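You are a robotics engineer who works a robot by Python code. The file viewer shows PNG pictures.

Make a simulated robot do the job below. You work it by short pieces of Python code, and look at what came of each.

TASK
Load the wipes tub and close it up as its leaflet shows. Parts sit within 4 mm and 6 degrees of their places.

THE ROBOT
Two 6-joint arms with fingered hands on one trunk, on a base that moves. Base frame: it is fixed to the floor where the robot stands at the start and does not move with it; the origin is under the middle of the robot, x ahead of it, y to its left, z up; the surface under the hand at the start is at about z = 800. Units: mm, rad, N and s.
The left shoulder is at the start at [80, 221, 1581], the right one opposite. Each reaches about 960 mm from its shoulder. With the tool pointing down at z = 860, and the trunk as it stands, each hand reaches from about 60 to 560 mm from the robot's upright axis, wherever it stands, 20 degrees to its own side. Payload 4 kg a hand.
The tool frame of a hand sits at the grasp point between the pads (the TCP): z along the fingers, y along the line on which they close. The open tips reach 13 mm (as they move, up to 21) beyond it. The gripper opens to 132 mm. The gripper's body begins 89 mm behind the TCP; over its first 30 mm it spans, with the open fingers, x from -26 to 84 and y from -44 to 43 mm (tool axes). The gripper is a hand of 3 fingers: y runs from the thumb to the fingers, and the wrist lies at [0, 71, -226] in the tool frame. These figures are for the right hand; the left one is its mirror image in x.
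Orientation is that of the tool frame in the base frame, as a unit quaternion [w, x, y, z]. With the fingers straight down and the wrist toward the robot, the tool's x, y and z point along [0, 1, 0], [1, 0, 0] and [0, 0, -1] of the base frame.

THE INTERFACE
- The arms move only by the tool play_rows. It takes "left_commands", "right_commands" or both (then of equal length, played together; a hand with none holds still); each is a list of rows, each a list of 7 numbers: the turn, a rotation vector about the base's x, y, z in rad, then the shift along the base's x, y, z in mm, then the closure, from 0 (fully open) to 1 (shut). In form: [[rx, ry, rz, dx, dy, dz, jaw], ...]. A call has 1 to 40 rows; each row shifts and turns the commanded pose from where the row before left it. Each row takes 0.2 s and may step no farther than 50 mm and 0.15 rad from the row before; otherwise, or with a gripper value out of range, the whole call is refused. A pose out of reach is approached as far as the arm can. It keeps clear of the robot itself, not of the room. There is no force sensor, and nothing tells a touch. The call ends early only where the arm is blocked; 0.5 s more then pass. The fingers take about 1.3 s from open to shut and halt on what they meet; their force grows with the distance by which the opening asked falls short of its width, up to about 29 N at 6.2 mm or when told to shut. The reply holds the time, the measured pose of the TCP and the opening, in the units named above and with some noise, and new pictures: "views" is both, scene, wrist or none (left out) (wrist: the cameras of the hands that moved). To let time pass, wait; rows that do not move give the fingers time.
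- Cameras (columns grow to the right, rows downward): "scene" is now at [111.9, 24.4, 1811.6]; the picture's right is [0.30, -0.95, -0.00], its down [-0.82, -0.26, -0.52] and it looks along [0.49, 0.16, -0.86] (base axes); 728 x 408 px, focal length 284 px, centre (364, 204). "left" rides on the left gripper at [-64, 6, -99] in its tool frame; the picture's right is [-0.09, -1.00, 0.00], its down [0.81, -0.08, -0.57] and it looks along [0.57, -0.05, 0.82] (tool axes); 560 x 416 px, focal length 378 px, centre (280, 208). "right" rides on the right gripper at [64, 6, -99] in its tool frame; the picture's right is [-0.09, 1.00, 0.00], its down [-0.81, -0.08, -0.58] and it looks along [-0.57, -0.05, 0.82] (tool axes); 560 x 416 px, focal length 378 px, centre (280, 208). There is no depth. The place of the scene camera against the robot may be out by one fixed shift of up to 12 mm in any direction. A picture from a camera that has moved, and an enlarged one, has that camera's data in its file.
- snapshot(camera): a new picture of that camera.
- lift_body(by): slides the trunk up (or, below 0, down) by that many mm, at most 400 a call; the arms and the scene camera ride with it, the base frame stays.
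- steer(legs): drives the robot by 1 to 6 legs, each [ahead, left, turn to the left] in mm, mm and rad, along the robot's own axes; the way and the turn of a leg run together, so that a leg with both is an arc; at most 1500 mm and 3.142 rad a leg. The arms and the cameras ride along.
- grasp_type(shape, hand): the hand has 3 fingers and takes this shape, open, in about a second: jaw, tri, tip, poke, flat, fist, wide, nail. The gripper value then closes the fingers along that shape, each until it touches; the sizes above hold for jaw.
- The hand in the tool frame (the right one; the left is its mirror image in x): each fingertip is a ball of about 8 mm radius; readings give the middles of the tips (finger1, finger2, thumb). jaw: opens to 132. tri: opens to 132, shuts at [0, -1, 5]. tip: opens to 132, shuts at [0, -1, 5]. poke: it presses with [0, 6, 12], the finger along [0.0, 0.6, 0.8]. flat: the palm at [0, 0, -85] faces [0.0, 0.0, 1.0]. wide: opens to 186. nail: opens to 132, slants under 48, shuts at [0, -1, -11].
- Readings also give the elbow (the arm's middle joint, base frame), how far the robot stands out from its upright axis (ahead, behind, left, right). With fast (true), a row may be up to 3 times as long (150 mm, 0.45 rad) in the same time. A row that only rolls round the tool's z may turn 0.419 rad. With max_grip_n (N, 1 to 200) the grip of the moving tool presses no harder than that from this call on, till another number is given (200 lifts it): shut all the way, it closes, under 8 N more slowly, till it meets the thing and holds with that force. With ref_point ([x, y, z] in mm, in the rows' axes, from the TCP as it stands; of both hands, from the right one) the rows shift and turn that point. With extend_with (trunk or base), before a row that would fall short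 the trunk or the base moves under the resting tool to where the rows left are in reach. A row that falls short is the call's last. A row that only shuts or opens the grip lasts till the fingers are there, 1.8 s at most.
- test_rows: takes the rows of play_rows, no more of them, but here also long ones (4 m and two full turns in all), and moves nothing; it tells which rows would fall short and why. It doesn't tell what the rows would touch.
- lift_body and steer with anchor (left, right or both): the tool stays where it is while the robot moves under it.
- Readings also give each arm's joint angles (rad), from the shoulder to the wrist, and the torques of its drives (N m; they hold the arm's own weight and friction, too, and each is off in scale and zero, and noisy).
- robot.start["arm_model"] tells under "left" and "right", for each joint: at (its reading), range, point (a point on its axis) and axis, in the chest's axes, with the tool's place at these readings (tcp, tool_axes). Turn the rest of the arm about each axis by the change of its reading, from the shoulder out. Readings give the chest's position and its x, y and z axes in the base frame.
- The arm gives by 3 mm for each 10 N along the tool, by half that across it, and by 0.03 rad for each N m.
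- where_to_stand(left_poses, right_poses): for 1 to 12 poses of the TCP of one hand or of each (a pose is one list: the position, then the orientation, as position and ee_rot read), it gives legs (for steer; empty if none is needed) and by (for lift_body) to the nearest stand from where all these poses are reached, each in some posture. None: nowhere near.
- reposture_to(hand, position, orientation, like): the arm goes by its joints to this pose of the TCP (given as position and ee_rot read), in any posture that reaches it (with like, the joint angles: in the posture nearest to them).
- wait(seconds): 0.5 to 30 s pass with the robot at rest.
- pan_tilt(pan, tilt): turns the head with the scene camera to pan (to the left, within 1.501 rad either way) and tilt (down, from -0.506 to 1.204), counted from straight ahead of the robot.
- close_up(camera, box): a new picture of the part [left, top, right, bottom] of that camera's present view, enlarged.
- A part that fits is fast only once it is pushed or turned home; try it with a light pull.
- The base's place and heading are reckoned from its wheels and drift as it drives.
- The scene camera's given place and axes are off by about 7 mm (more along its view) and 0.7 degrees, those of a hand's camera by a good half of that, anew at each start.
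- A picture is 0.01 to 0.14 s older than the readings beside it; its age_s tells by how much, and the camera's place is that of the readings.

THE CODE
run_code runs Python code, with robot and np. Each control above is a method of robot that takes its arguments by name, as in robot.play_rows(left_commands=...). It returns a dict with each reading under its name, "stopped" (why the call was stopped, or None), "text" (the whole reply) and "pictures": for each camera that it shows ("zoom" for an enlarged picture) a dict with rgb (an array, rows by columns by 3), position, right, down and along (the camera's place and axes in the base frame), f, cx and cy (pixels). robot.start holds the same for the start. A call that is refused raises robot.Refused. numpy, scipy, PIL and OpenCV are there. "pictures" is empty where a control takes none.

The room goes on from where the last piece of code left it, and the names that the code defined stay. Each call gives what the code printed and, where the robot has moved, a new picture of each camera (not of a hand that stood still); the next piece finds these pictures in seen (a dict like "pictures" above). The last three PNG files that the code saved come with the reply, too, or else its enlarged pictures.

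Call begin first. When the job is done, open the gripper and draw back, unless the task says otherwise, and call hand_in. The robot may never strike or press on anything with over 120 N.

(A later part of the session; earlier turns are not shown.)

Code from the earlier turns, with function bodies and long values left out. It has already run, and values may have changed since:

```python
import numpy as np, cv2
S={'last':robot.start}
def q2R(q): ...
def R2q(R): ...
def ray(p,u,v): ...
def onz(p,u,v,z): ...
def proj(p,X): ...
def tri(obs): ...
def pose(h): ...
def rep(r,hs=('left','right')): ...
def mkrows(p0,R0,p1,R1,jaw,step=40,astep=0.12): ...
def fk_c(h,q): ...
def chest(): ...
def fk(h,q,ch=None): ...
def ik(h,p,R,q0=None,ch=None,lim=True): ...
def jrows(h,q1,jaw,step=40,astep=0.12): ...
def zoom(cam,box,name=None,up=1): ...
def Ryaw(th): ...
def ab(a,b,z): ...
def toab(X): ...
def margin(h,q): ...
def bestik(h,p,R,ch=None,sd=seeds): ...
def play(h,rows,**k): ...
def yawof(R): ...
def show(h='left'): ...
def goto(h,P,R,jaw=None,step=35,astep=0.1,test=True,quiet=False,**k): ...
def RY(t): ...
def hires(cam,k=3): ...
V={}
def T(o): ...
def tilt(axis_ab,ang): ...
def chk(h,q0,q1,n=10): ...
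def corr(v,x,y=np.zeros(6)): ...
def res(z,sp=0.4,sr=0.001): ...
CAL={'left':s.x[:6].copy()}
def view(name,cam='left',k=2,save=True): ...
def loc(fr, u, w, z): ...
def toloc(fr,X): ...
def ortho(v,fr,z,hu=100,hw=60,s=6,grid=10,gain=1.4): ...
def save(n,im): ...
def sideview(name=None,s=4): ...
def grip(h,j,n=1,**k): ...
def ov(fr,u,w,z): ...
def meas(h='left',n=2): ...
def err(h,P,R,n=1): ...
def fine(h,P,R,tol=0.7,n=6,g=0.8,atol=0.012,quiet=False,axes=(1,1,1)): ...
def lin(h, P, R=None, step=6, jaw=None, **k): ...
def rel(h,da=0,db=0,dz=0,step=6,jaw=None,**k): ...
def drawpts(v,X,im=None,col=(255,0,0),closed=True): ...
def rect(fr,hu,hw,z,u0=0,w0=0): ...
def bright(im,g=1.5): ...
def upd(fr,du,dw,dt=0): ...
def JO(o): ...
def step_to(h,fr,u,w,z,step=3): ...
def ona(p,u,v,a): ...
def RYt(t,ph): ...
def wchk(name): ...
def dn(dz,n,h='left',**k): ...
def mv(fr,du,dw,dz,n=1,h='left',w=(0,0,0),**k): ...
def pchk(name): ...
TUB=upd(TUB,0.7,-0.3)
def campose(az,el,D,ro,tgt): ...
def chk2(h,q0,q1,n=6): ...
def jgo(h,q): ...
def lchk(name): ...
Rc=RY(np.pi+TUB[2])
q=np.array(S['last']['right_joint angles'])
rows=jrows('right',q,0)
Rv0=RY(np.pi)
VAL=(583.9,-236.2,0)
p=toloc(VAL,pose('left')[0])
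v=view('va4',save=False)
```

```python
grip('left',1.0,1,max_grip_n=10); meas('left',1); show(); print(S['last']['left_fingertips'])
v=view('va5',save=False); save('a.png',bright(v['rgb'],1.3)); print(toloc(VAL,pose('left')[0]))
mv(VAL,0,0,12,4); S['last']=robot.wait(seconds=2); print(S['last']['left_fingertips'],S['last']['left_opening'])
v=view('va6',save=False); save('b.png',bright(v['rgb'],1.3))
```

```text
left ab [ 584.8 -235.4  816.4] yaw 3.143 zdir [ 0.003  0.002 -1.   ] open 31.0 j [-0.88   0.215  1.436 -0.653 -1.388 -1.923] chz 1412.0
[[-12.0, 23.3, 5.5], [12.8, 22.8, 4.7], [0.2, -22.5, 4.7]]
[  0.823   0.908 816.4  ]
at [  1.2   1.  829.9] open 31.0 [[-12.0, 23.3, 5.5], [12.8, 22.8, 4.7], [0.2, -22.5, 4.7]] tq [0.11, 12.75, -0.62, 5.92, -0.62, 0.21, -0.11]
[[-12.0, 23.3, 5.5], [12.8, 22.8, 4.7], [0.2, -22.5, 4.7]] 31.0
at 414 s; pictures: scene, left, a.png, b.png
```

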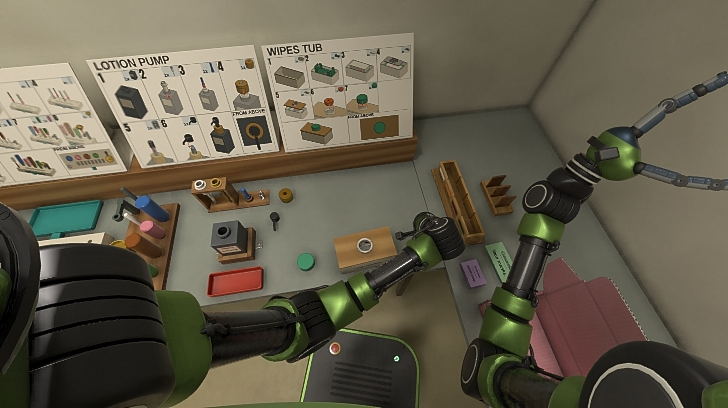

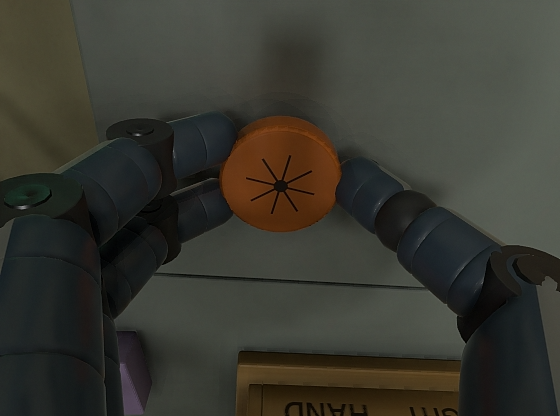

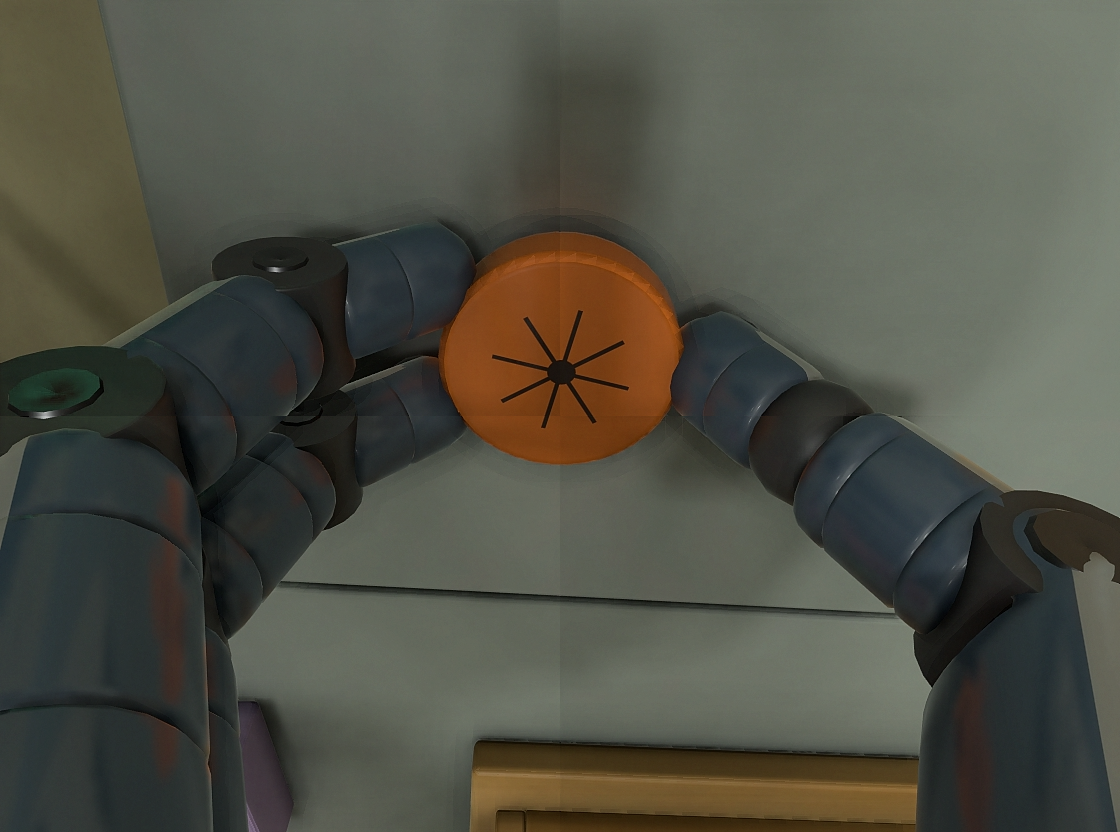

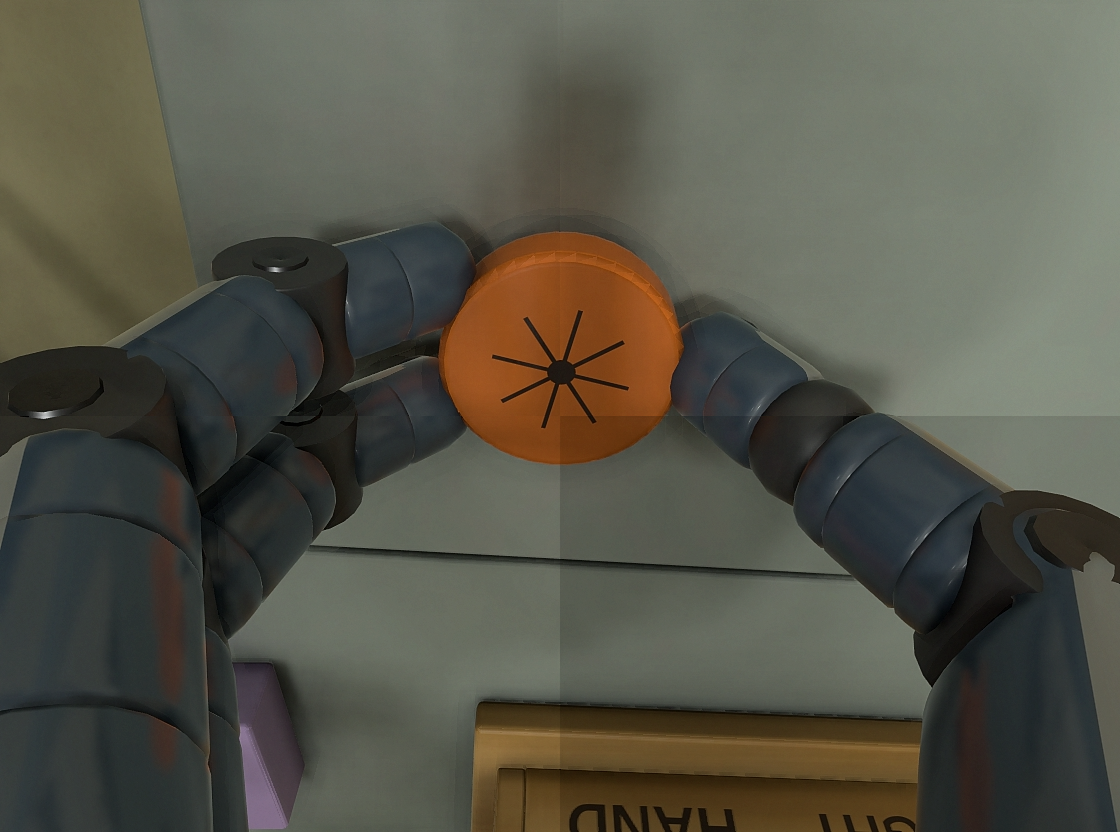

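```python
X=onz(V['va5'],562,372.5,815.5); p,R=V['va5']['tcp']; VT=R.inv().apply(X-p); print('valve top in tool',VT)
CAMV=lambda v:np.array([v['right'],v['down'],v['along']])
VC=CAMV(V['va5'])@(X-V['va5']['position'])   # valve top centre in camera axes
rel('left',dz=85,step=10)
goto('left',ov(TUB,0,2,912),Rc,step=18,astep=0.04); lin('left',ov(TUB,0,2,901),step=4); fine('left',ov(TUB,0,2,900),Rc,tol=1.0,n=3)
def circ(c,r,z): 
    t=np.linspace(0,2*np.pi,60); return loc(TUB,c[0]+r*np.cos(t),c[1]+r*np.sin(t),z)
def lidcentre(v,z=867.0):
    # lid edges in the rectified picture, by colour
    im=ortho(v,TUB,z,100,60,6,0,1.0).astype(float); m=((im[...,0]-im[...,2])/(im.sum(-1)+1)>0.14).astype(float)
    cols=slice(int((100+55)*6),int((100+75)*6)); prof=m[:,cols].mean(1); idx=np.where(prof>.5)[0]
    w1,w0=60-(idx[0]-.5)/6,60-(idx[-1]+.5)/6
    rows_=slice(int((60-38)*6),int((60-15)*6)); prof=m[rows_].mean(0); idx=np.where(prof>.5)[0]
    ur=100-(idx[-1]+.5)/6
    return ur+83.75,(w1+w0)/2,w1-w0
def vchk(name,C=None,zoff=0):
    v=view(name,save=False); p,R=pose('left')
    Xv=toloc(TUB,v['position']+CAMV(v).T@(VC if C is None else C)); lc=lidcentre(v)
    print('tcp',toloc(TUB,p).round(1),'held top',Xv.round(2),'lid',np.round(lc,2),'need',np.round([lc[0]-Xv[0],lc[1]-Xv[1]],2),'zdir',toab(R.as_matrix()[:,2]))
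    im=bright(v['rgb'],1.4); drawpts(v,circ(lc,21.75,876.3),im); drawpts(v,circ(lc,21.75,867),im,(0,255,255)); drawpts(v,circ(Xv,18.75,Xv[2]-1),im,(255,255,0)); drawpts(v,rect(TUB,83.75,45.85,867,lc[0],lc[1]),im)
    save('a.png',im); return np.array([lc[0]-Xv[0],lc[1]-Xv[1]])
need=vchk('va7')
```

```text
valve top in tool [1.043 0.739 0.895]
left ab [596.1 -71.  911.6] yaw 3.235 zdir [-0.004 -0.001 -1.   ] open 29.0 j [-0.66  -0.101  2.086 -0.593 -1.59  -2.217] chz 1412.1
fine 0 err ab [-0.2 -0.7  0.4] rot [-0. -3. -3.] open 29.0
tcp [  0.6   2.3 899.6] held top [ -0.27   1.43 898.89] lid [-1.67  1.08 90.67] need [-1.4  -0.35] zdir [-0.003  0.    -1.   ]
at 420 s; pictures: scene, left, a.png
```

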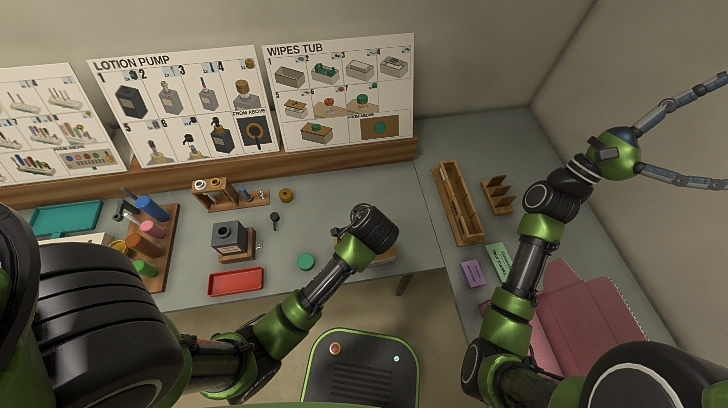

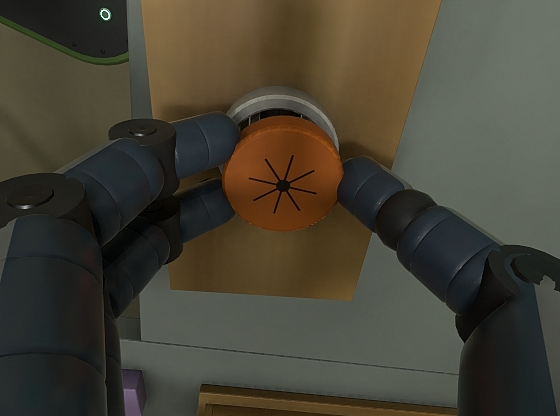

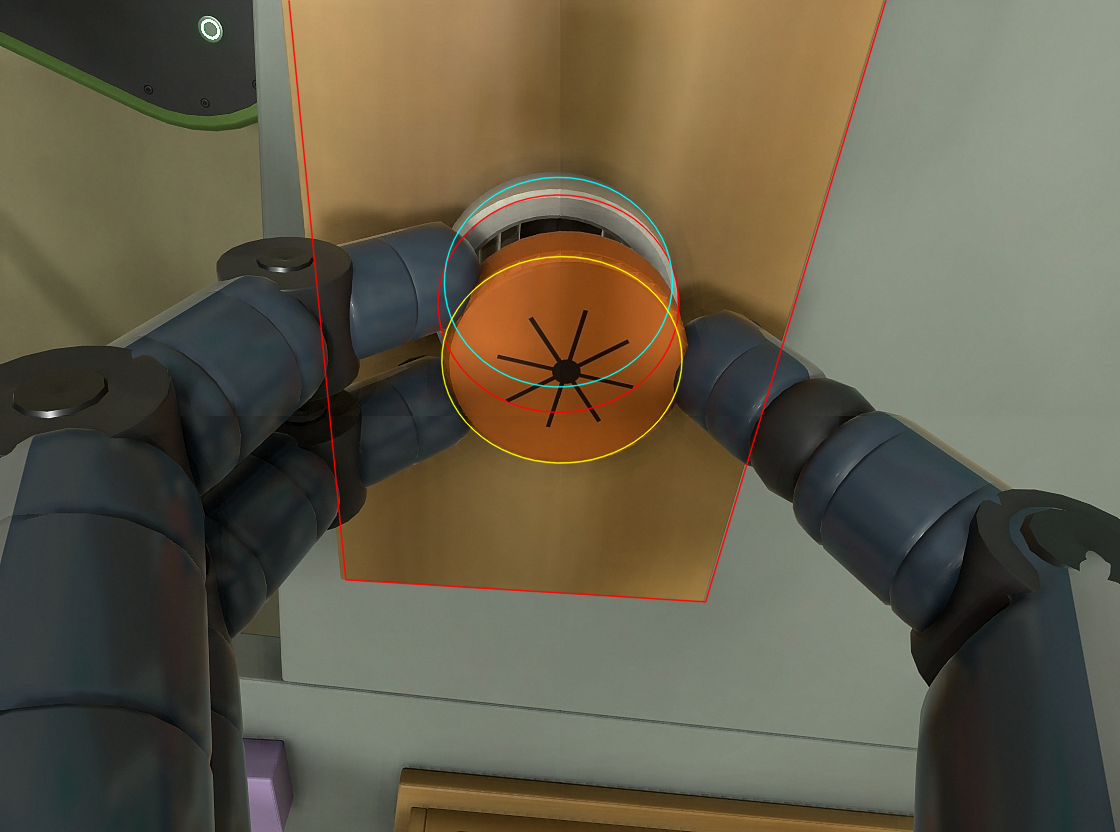

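```python
def dotc(v,c=(564,372)):
    g=v['rgb'][c[1]-40:c[1]+40,c[0]-40:c[0]+40,0].astype(np.float32)
    m=(g<np.median(g)*0.55).astype(np.uint8); m=cv2.morphologyEx(m,cv2.MORPH_OPEN,cv2.getStructuringElement(cv2.MORPH_ELLIPSE,(13,13)))
    yy,xx=np.nonzero(m); return xx.mean()+c[0]-40+.5,yy.mean()+c[1]-40+.5
def updVC(name):
    global VC
    u,v_=dotc(V[name]); VC=np.array([(u-560)/V[name]['f'],(v_-416)/V[name]['f'],1])*VC[2]; print('dot',round(u,1),round(v_,1))
updVC('va7')
mv(TUB,-1.2,-1.1,-4,2)
need=vchk('va8'); updVC('va8')
```

```text
dot 566.3 371.6
at [ -0.3   0.3 896.5] open 29.0 [[-12.0, 23.3, 5.5], [12.8, 22.8, 4.7], [-0.3, -24.2, 4.4]] tq [0.18, 6.6, -0.53, 6.44, -0.5, 0.45, -0.15]
tcp [ -0.3   0.3 896.5] held top [ -0.86   2.44 894.26] lid [-1.17  1.17 92.17] need [-0.31 -1.27] zdir [-0.003  0.    -1.   ]
dot 566.3 371.6
at 421 s; pictures: scene, left, a.png
```

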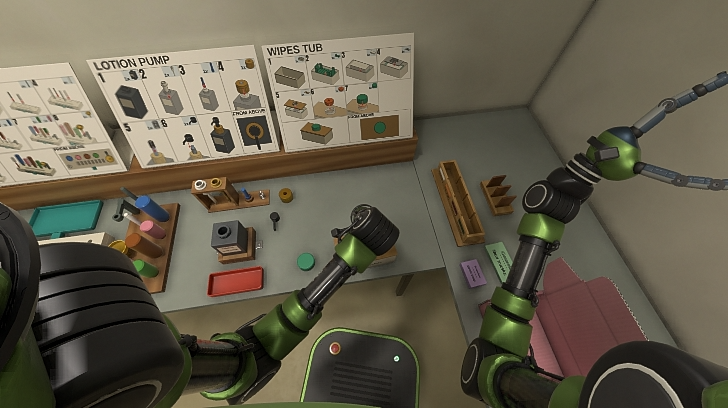

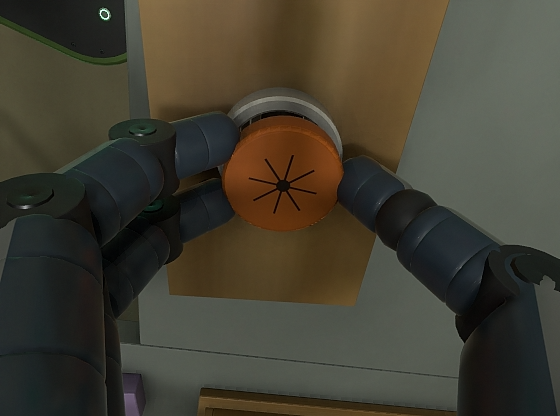

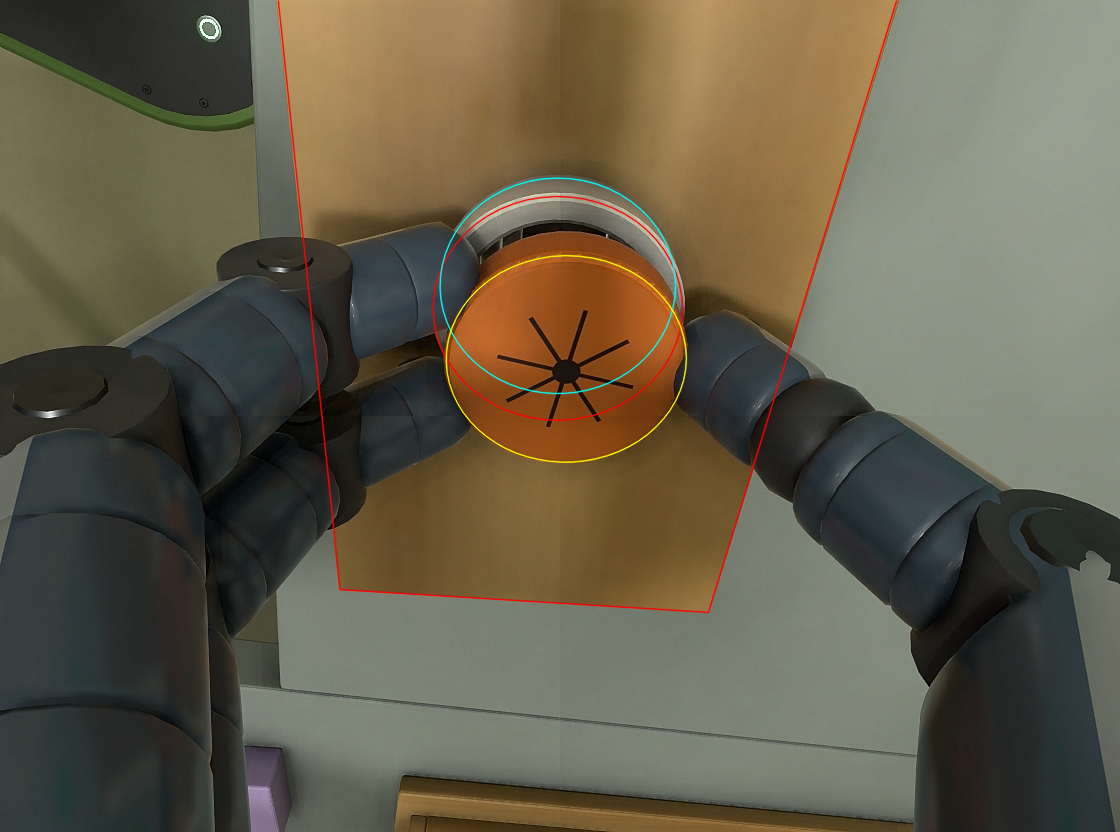

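```python
mv(TUB,-0.1,-1.2,-1.5,1)
need=vchk('va9')
```

```text
at [ -0.4   0.1 895.6] open 28.9 [[-12.0, 23.3, 5.5], [12.8, 22.8, 4.7], [0.2, -24.0, 5.4]] tq [0.19, 6.09, -0.9, 6.08, -0.24, 0.18, -0.13]
tcp [ -0.4   0.1 895.6] held top [ -1.45  -0.79 892.64] lid [-1.   -1.   91.83] need [ 0.45 -0.21] zdir [-0.003  0.    -1.   ]
at 422 s; pictures: scene, a.png
```

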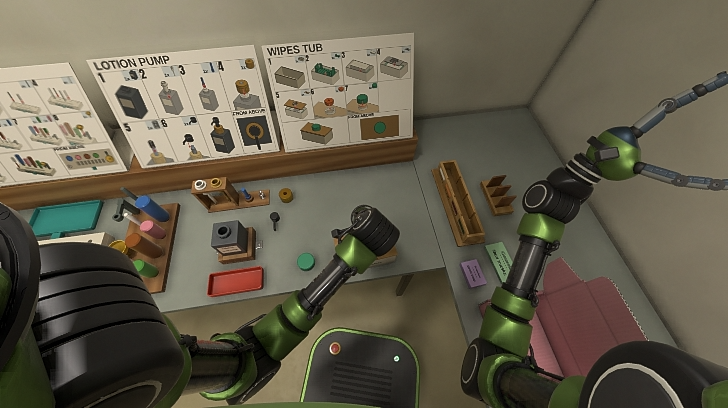

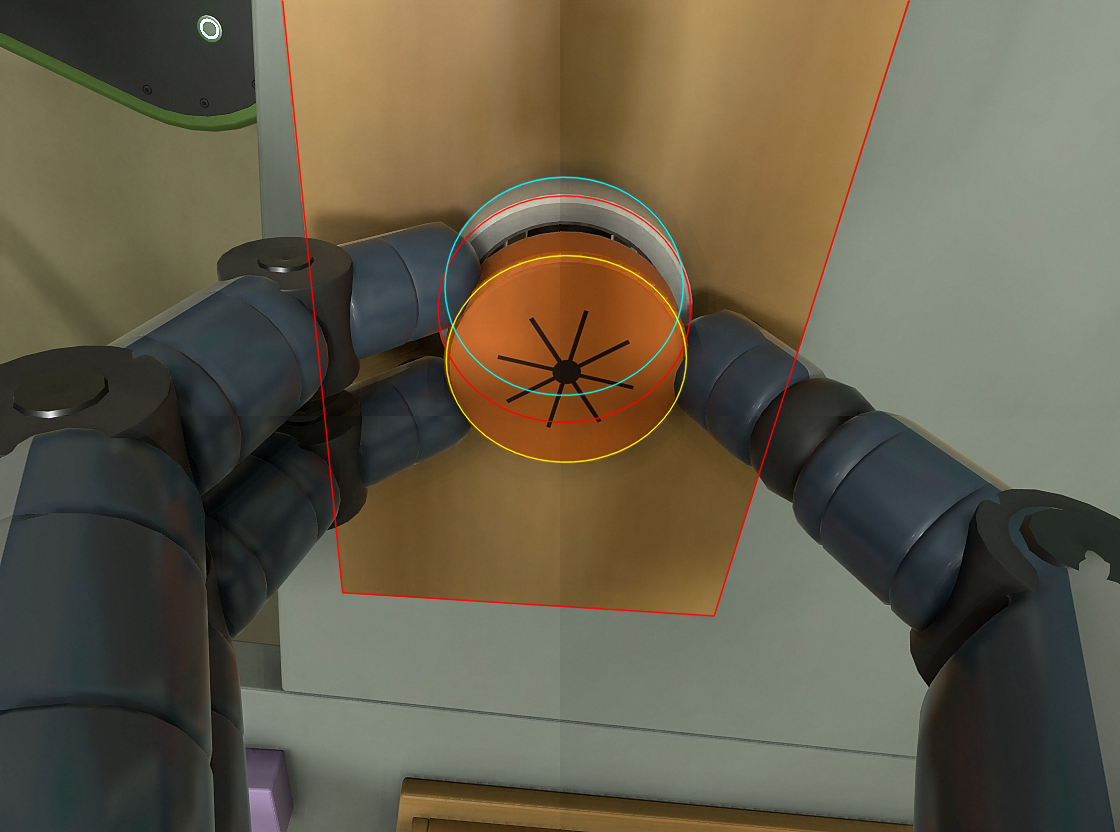

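```python
mv(TUB,0.2,0,-2.5,1); mv(TUB,0,0,-2.5,1); mv(TUB,0,0,-2.5,1)
need=vchk('va10'); print(dotc(V['va10']))
```

```text
at [ -1.1   0.2 892.7] open 31.0 [[-12.3, 22.1, 4.6], [11.9, 23.3, 5.4], [-0.2, -23.5, 4.1]] tq [1.03, 4.7, -0.57, 5.03, -0.13, -0.09, -0.15]
at [ -1.   -0.1 891.9] open 31.2 [[-12.3, 22.1, 4.6], [11.9, 23.3, 5.4], [-0.2, -23.5, 4.1]] tq [0.27, 4.62, -1.08, 3.78, 0.01, -0.11, -0.22]
at [ -1.2  -1.  889.8] open 31.4 [[-12.3, 23.8, 4.8], [11.9, 23.3, 5.4], [-0.2, -23.5, 4.1]] tq [1.35, 3.83, -1.07, 3.09, 0.28, -0.13, -0.22]
tcp [ -1.2  -1.  889.8] held top [ -1.32  -0.9  888.09] lid [-1.17 -0.75 92.  ] need [0.15 0.15] zdir [-0.002 -0.001 -1.   ]
(np.float64(568.0790441176471), np.float64(377.9632352941176))
at 426 s; pictures: scene, left, a.png
```

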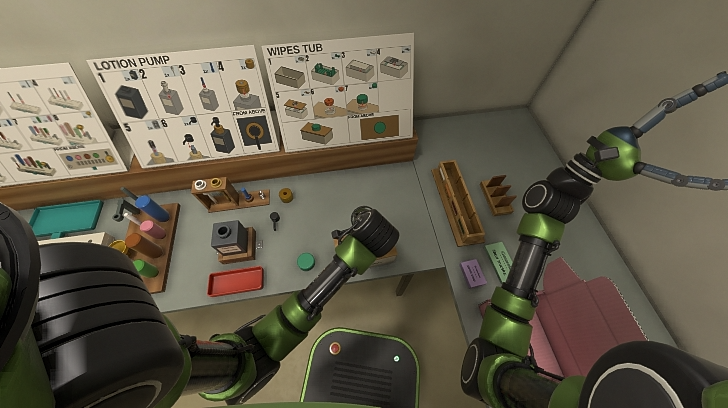

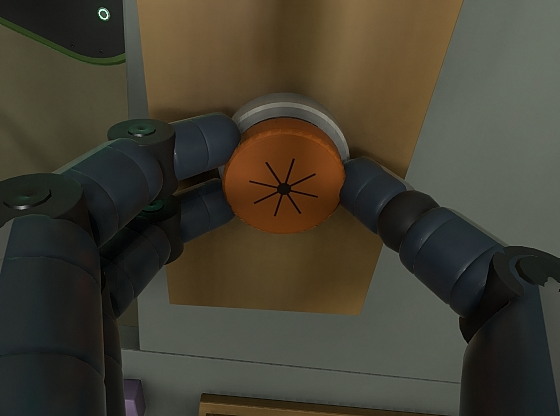

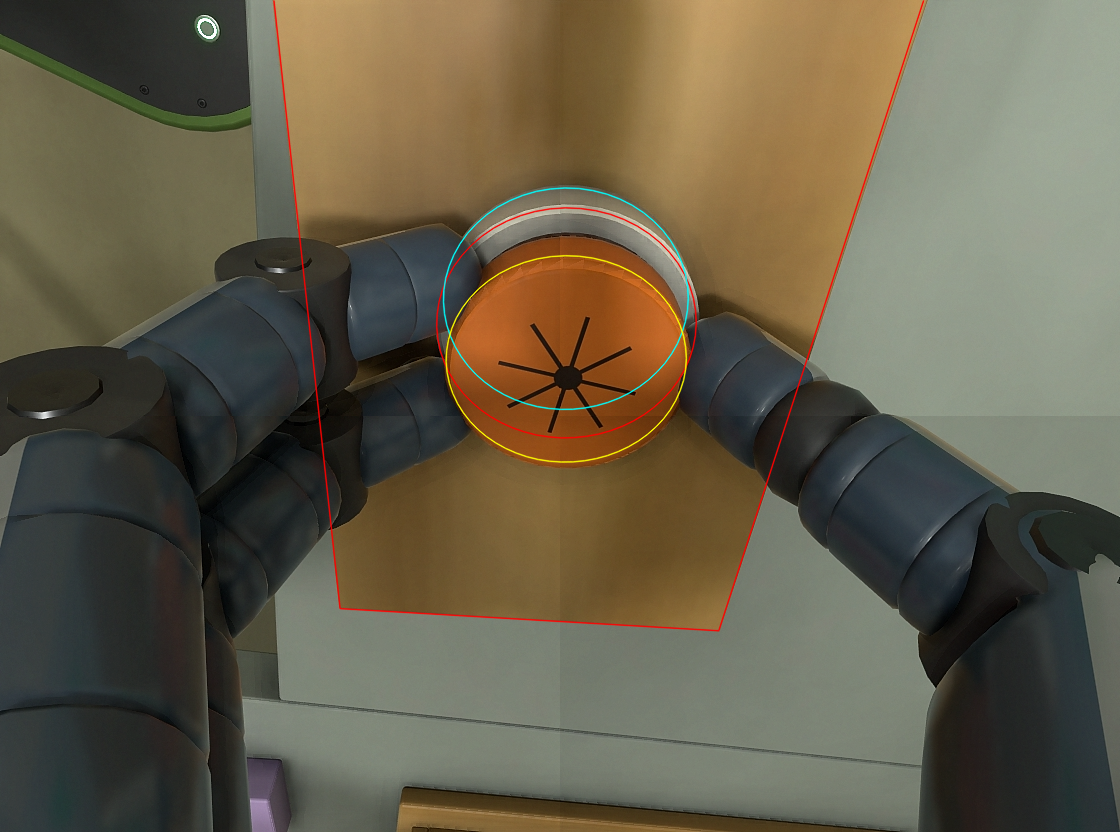

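```python
mv(TUB,0,0,2,1)
grip('left',JO(50),2); meas('left',1)
v=view('va11',save=False); save('a.png',bright(v['rgb'],1.4))
rel('left',dz=25,step=6)
goto('left',ov(TUB,110,0,915),tilt((1,0),-0.4)*Rc,jaw=0); meas('left',1); v=view('va12',k=3,save=False)
u=upright(v,loc(TUB,0,0,878),50,35,12,1.3); save('b.png',u['rgb'])
zoom('scene',[345,232,385,258],'c.png',1.7)
```

```text
at [ -1.2  -0.9 890.1] open 31.4 [[-12.3, 23.8, 4.8], [11.9, 23.3, 5.4], [-0.2, -23.5, 4.1]] tq [0.6, 4.23, -0.56, 4.66, -0.16, 0.04, -0.22]
left ab [583.5  40.5 914. ] yaw 3.221 zdir [ 0.001 -0.393 -0.919] open 132.1 j [-0.079 -0.517  2.367 -0.01  -1.087 -2.524] chz 1412.0
Traceback (most recent call last):
  File "code82", line 7, in <module>
    u=upright(v,loc(TUB,0,0,878),50,35,12,1.3); save('b.png',u['rgb'])
      ^^^^^^^
NameError: name 'upright' is not defined
at 432 s; pictures: scene, left, a.png
```

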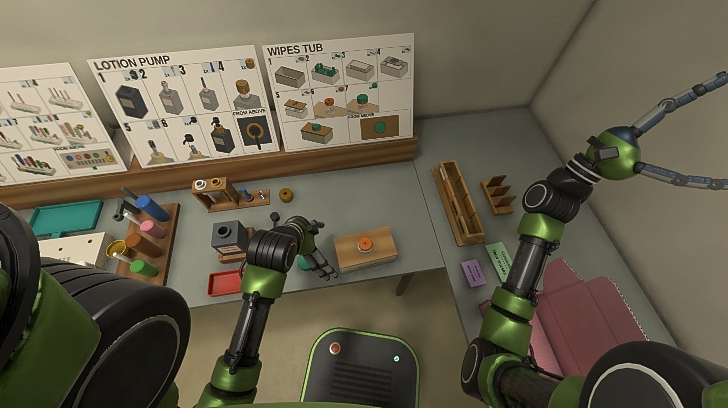

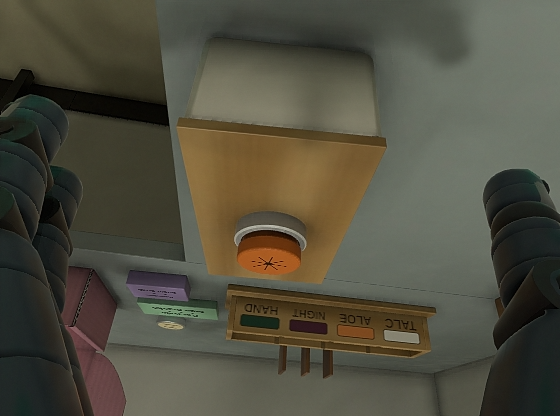

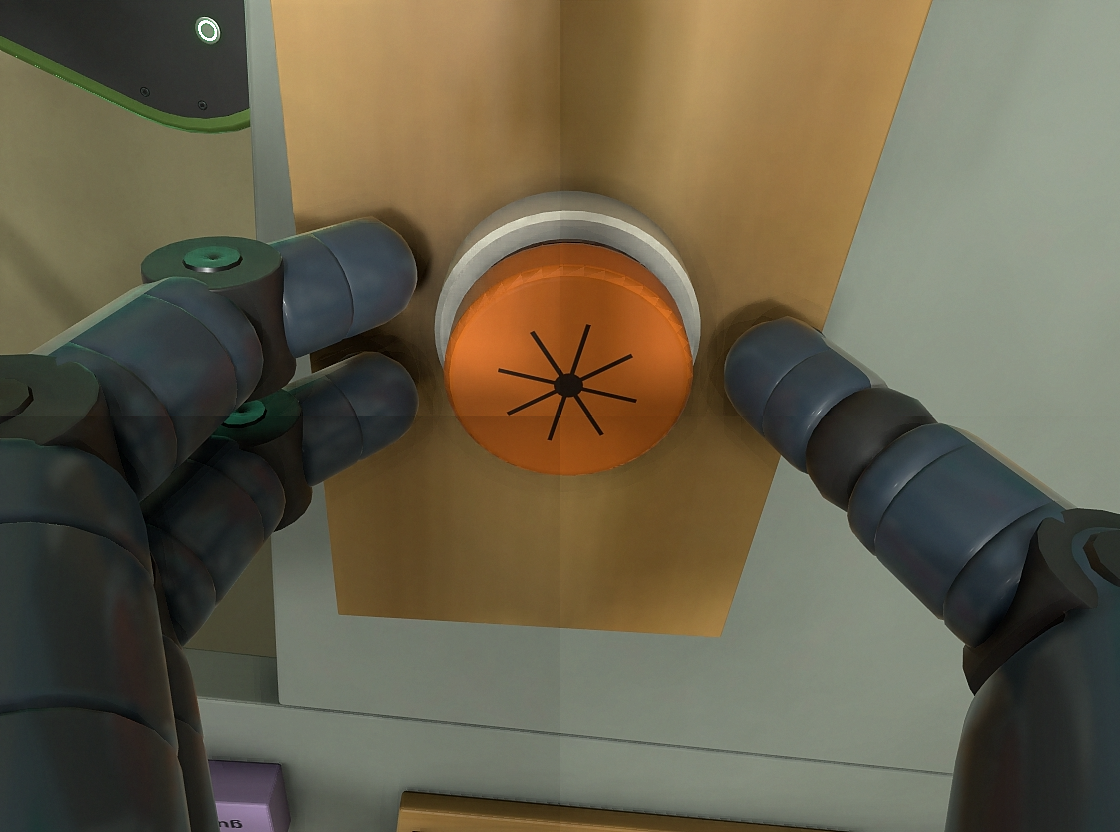

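```python
def upright(v,target,hw=110,hh=50,s=6,gain=1.5):
    o=v['position']; d=target-o; D=np.linalg.norm(d); d/=D
    r=np.cross(d,[0,0,1]);r/=np.linalg.norm(r);dn_=np.cross(d,r)
    xx,yy=np.meshgrid((np.arange(2*hw*s)+.5)/s-hw,(np.arange(2*hh*s)+.5)/s-hh)
    X=target+xx[...,None]*r+yy[...,None]*dn_
    P=proj(v,X.reshape(-1,3)).reshape(*xx.shape,2)-.5
    im=cv2.remap(v['rgb'],P[...,0].astype(np.float32),P[...,1].astype(np.float32),cv2.INTER_CUBIC)
    return dict(rgb=bright(im,gain),position=o,right=r,down=dn_,along=d,f=D*s,cx=hw*s,cy=hh*s)
def zside(name,zs=(867,876.5,885.5),rs=(22,22,18.75)):
    z=zoom('left',[210,190,330,279]); z['raw']={k:np.array(z[k]) for k in ('position','right','down','along')}; z=corr(z,CAL['left']); V[name]=z
    u=upright(z,loc(TUB,-1,0,878),35,25,16,1.5); return u
u=zside('va13'); save('b.png',u['rgb']); print(toloc(TUB,u['position']))
def dot2(v,guess,r=25):
    return guess
X,e=tri([(V['va11'],*dotc(V['va11'],(568,385))),(V['va12'],268.5*3,263.5*3)]); print(toloc(TUB,X),e)
```

```text
[204.625  -3.826 982.742]
[ -0.827   0.184 892.43 ] [[-1.9, -0.3], [1.4, 0.3]]
at 432 s; pictures: b.png
```

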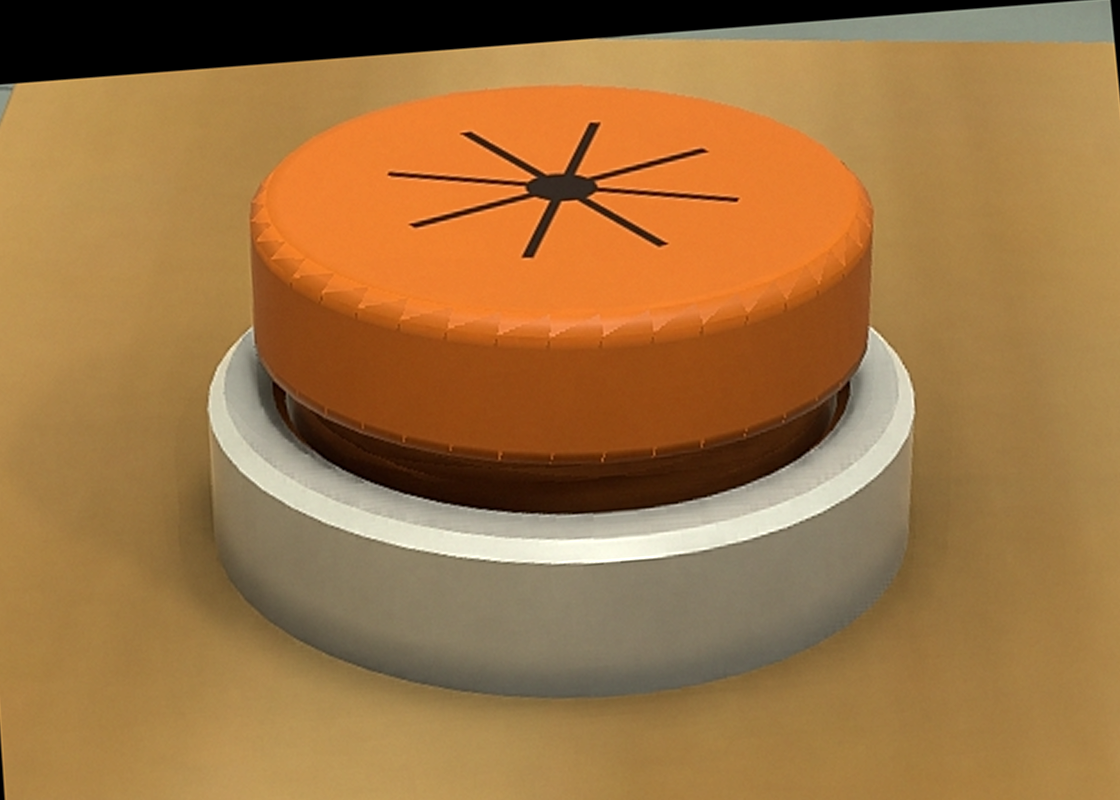

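```python
goto('left',ov(TUB,40,5,940),Rc,jaw=JO(6))
lin('left',ov(TUB,-0.8,6,918),step=8); fine('left',ov(TUB,-0.8,6,914),Rc,tol=1.3,n=3)
v=view('va14',save=False); save('a.png',bright(v['rgb'],1.4))
for i in range(4): mv(TUB,0,0,-2.5,1)
v=view('va15',save=False); save('b.png',bright(v['rgb'],1.4))
```

```text
left ab [593.9 -32.1 940.9] yaw 3.238 zdir [-0.006  0.001 -1.   ] open 33.8 j [-0.59  -0.161  2.238 -0.565 -1.637 -2.32 ] chz 1411.9
fine 3 err ab [-0.4 -0.7  0.9] rot [ 1. -7. -3.] open 6.3
at [ -0.3   5.8 910.4] open 6.3 [[-12.3, 10.7, 4.2], [11.5, 10.9, 5.1], [0.0, -12.2, 3.8]] tq [0.11, 7.4, -0.46, 6.29, -0.5, 0.4, -0.26]
at [  0.4   6.6 908.6] open 6.3 [[-12.0, 11.4, 4.9], [11.5, 10.9, 5.1], [0.0, -12.2, 3.8]] tq [1.2, 6.34, -1.26, 5.97, -0.53, 0.39, -0.14]
at [ -0.5   7.1 905.2] open 6.0 [[-12.0, 11.4, 4.9], [11.5, 10.9, 5.1], [0.0, -12.2, 3.8]] tq [0.33, 6.87, -0.89, 5.77, -0.53, 0.45, -0.15]
at [ -0.7   7.  907. ] open 7.0 [[-12.0, 11.4, 4.9], [11.5, 10.9, 5.1], [0.0, -12.2, 3.8]] tq [1.13, 6.09, -1.13, 4.44, -0.37, 0.88, -0.05]
at 444 s; pictures: scene, left, a.png, b.png
```

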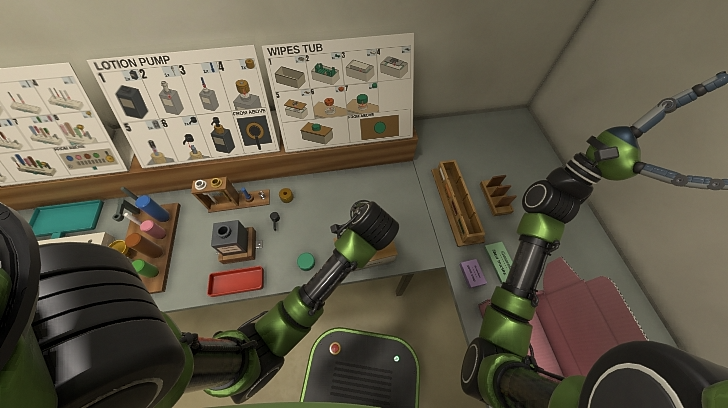

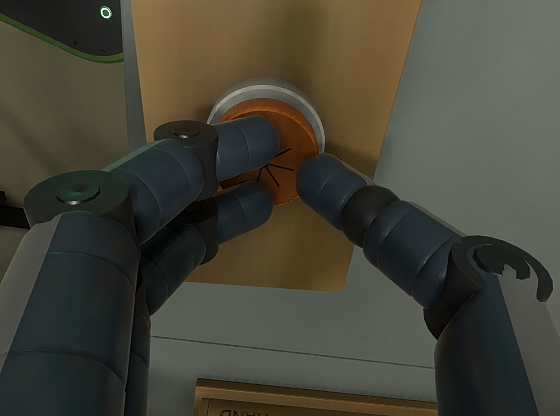

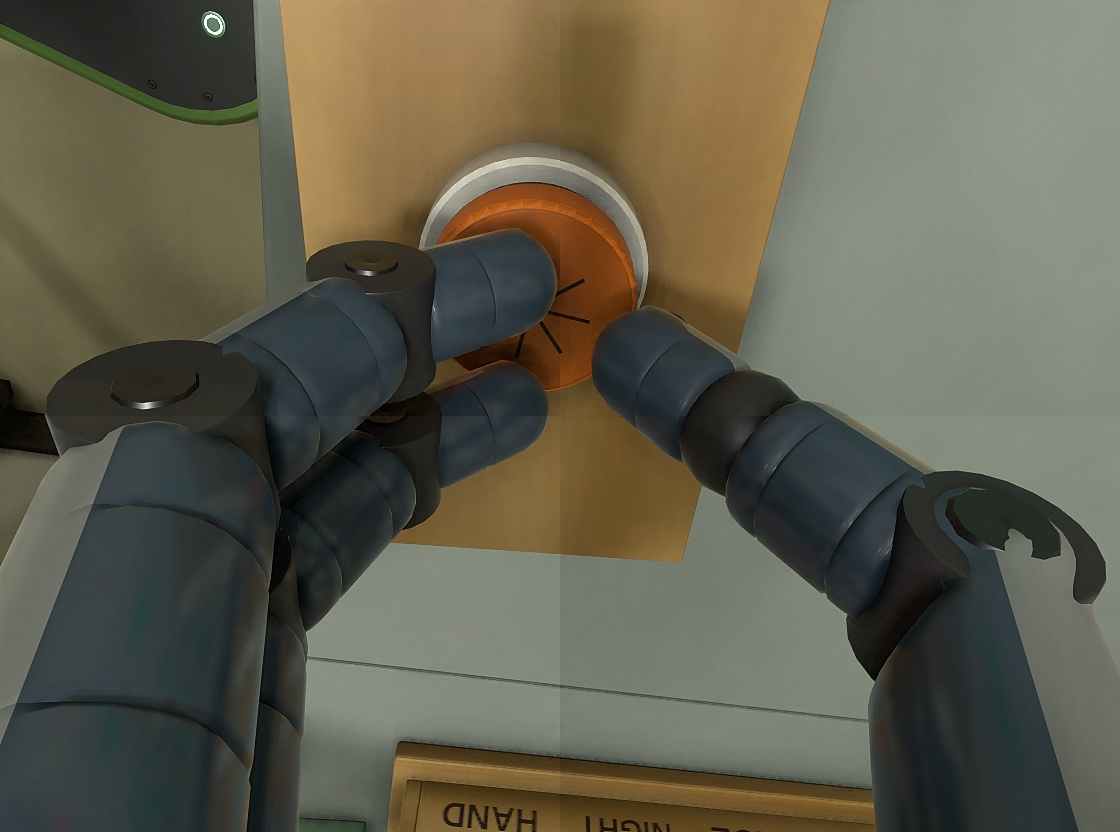

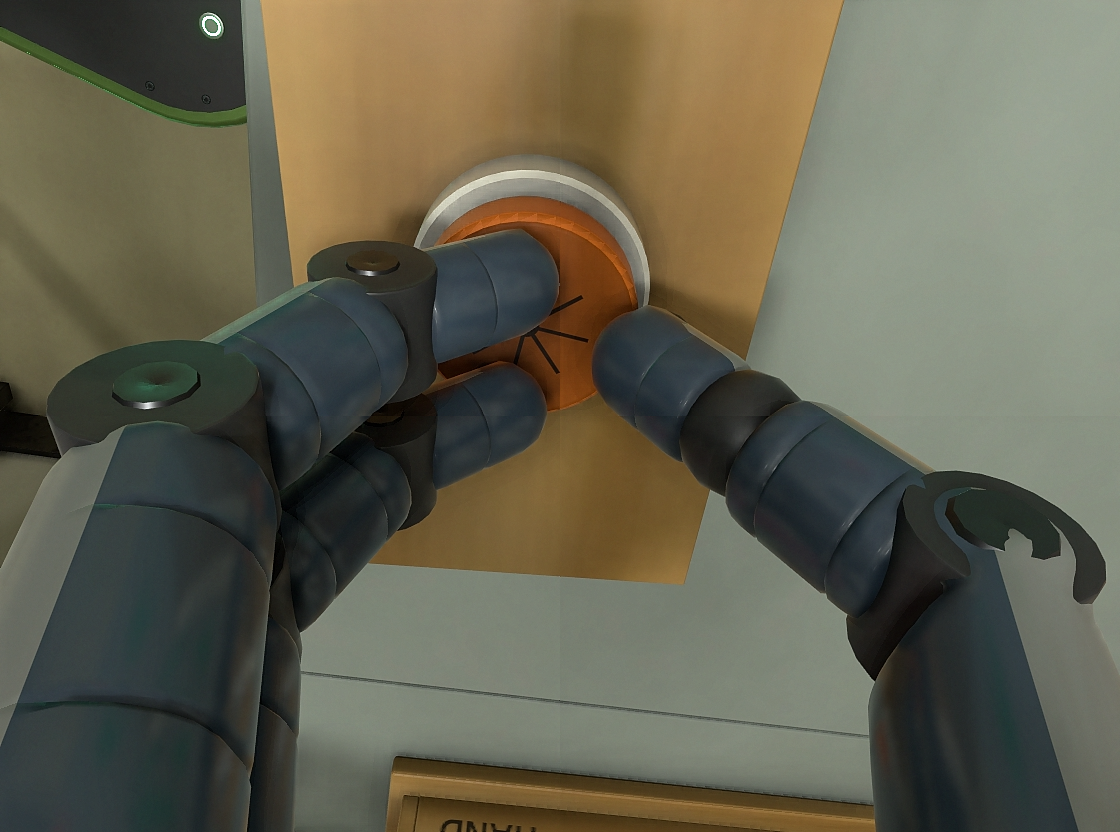

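```python
tot=0
for i in range(9):
    mv(TUB,0,0,-2,1); tot+=2
    z=pose('left')[0][2]; tq=S['last']['left_joint torques'][3]
    if tq<-6 or (z<902.5 and tq<0): break
v=view('va16',save=False); save('a.png',bright(v['rgb'],1.4))
mv(TUB,0,0,tot+6,5); rel('left',dz=20,step=10)
goto('left',ov(TUB,110,0,915),tilt((1,0),-0.4)*Rc,jaw=0); meas('left',1)
u=zside('va17'); save('b.png',u['rgb'])
```

```text
at [ -1.8   6.9 904.4] open 6.0 [[-12.0, 11.4, 4.9], [11.4, 9.7, 5.8], [0.0, -12.2, 3.8]] tq [0.57, 5.24, -1.39, 4.32, -0.54, 0.35, -0.16]
at [ -0.3   6.4 903. ] open 6.7 [[-12.0, 11.4, 4.9], [11.6, 10.7, 5.4], [0.0, -12.2, 3.8]] tq [0.59, 4.64, -0.44, 4.15, -0.15, 0.31, -0.1]
at [ -1.8   5.8 902.2] open 5.9 [[-12.2, 9.8, 4.8], [11.6, 10.2, 5.4], [0.0, -12.2, 3.8]] tq [1.42, 2.92, -1.02, 1.82, -0.28, -0.12, -0.15]
at [ -1.8   5.6 901.7] open 6.8 [[-12.2, 9.8, 4.8], [11.6, 10.2, 5.4], [0.0, -12.2, 3.8]] tq [0.94, 3.0, -0.88, 1.31, 0.41, 0.44, -0.03]
at [ -1.9   6.1 901.8] open 6.7 [[-11.5, 11.1, 4.3], [12.0, 11.3, 5.5], [0.0, -12.2, 3.8]] tq [0.79, 1.86, -0.6, -1.22, 0.99, 0.41, 0.15]
at [ -0.6   6.5 908.8] open 6.5 [[-11.2, 11.6, 6.0], [12.1, 11.4, 5.4], [0.0, -12.2, 3.8]] tq [0.66, 7.64, -1.59, 6.54, -0.54, 0.39, -0.05]
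left ab [582.6  40.3 916.6] yaw 3.221 zdir [-0.002 -0.386 -0.922] open 130.2 j [-0.08  -0.515  2.374 -0.014 -1.103 -2.524] chz 1410.9
at 454 s; pictures: scene, left, a.png, b.png
```

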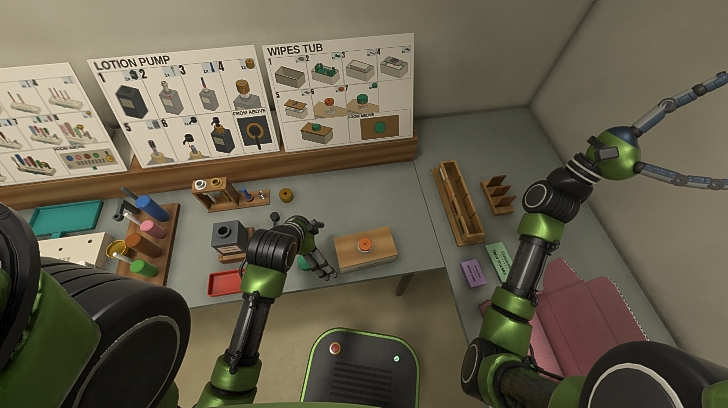

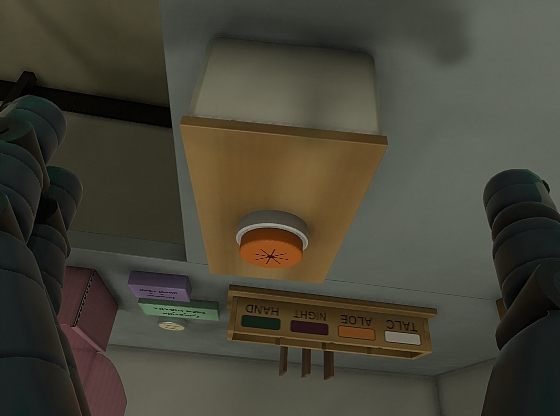

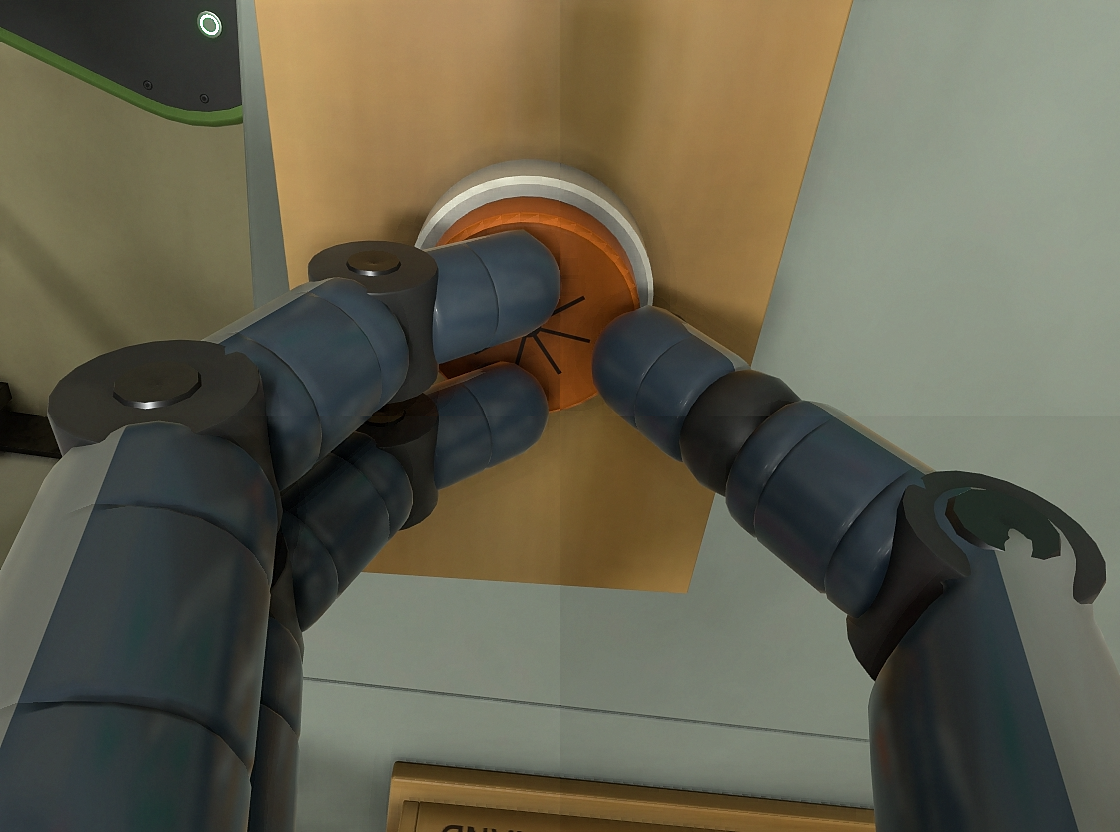

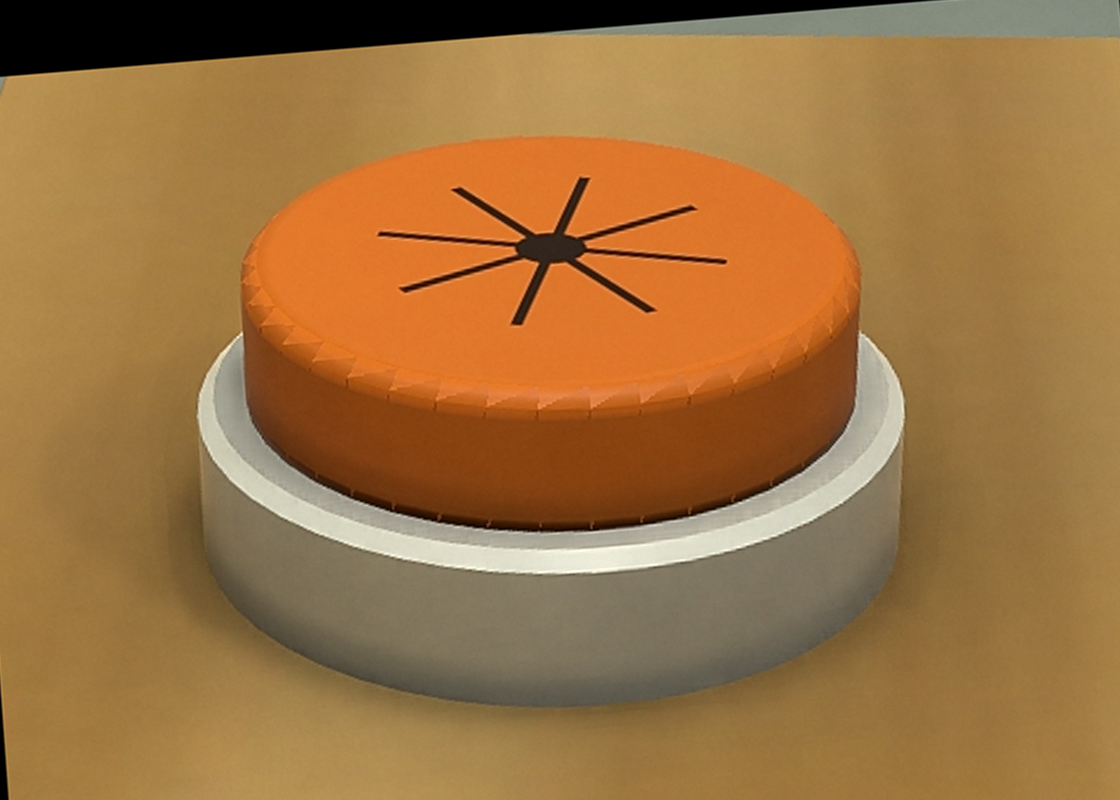

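```python
print(TUB)
show()
```

```text
(593.617602361226, -70.05979838610139, 0.091)
left ab [582.7  40.5 916.4] yaw 3.222 zdir [ 0.001 -0.386 -0.922] open 131.7 j [-0.082 -0.515  2.374 -0.017 -1.103 -2.522] chz 1410.9
at 454 s; pictures: none, as the robot has not moved
```

```python
v=view('c0',save=False); save('a.png',bright(v['rgb'],1.3))
z=zoom('scene',[250,190,430,300],'b.png',1) if False else robot.close_up(camera='scene',box=[250,190,430,300])
save('b.png',z['pictures']['zoom']['rgb'])
print(robot.snapshot(camera='scene')['text'][:1500])
```

```text
taken
at 454 s; pictures: a.png, b.png
```

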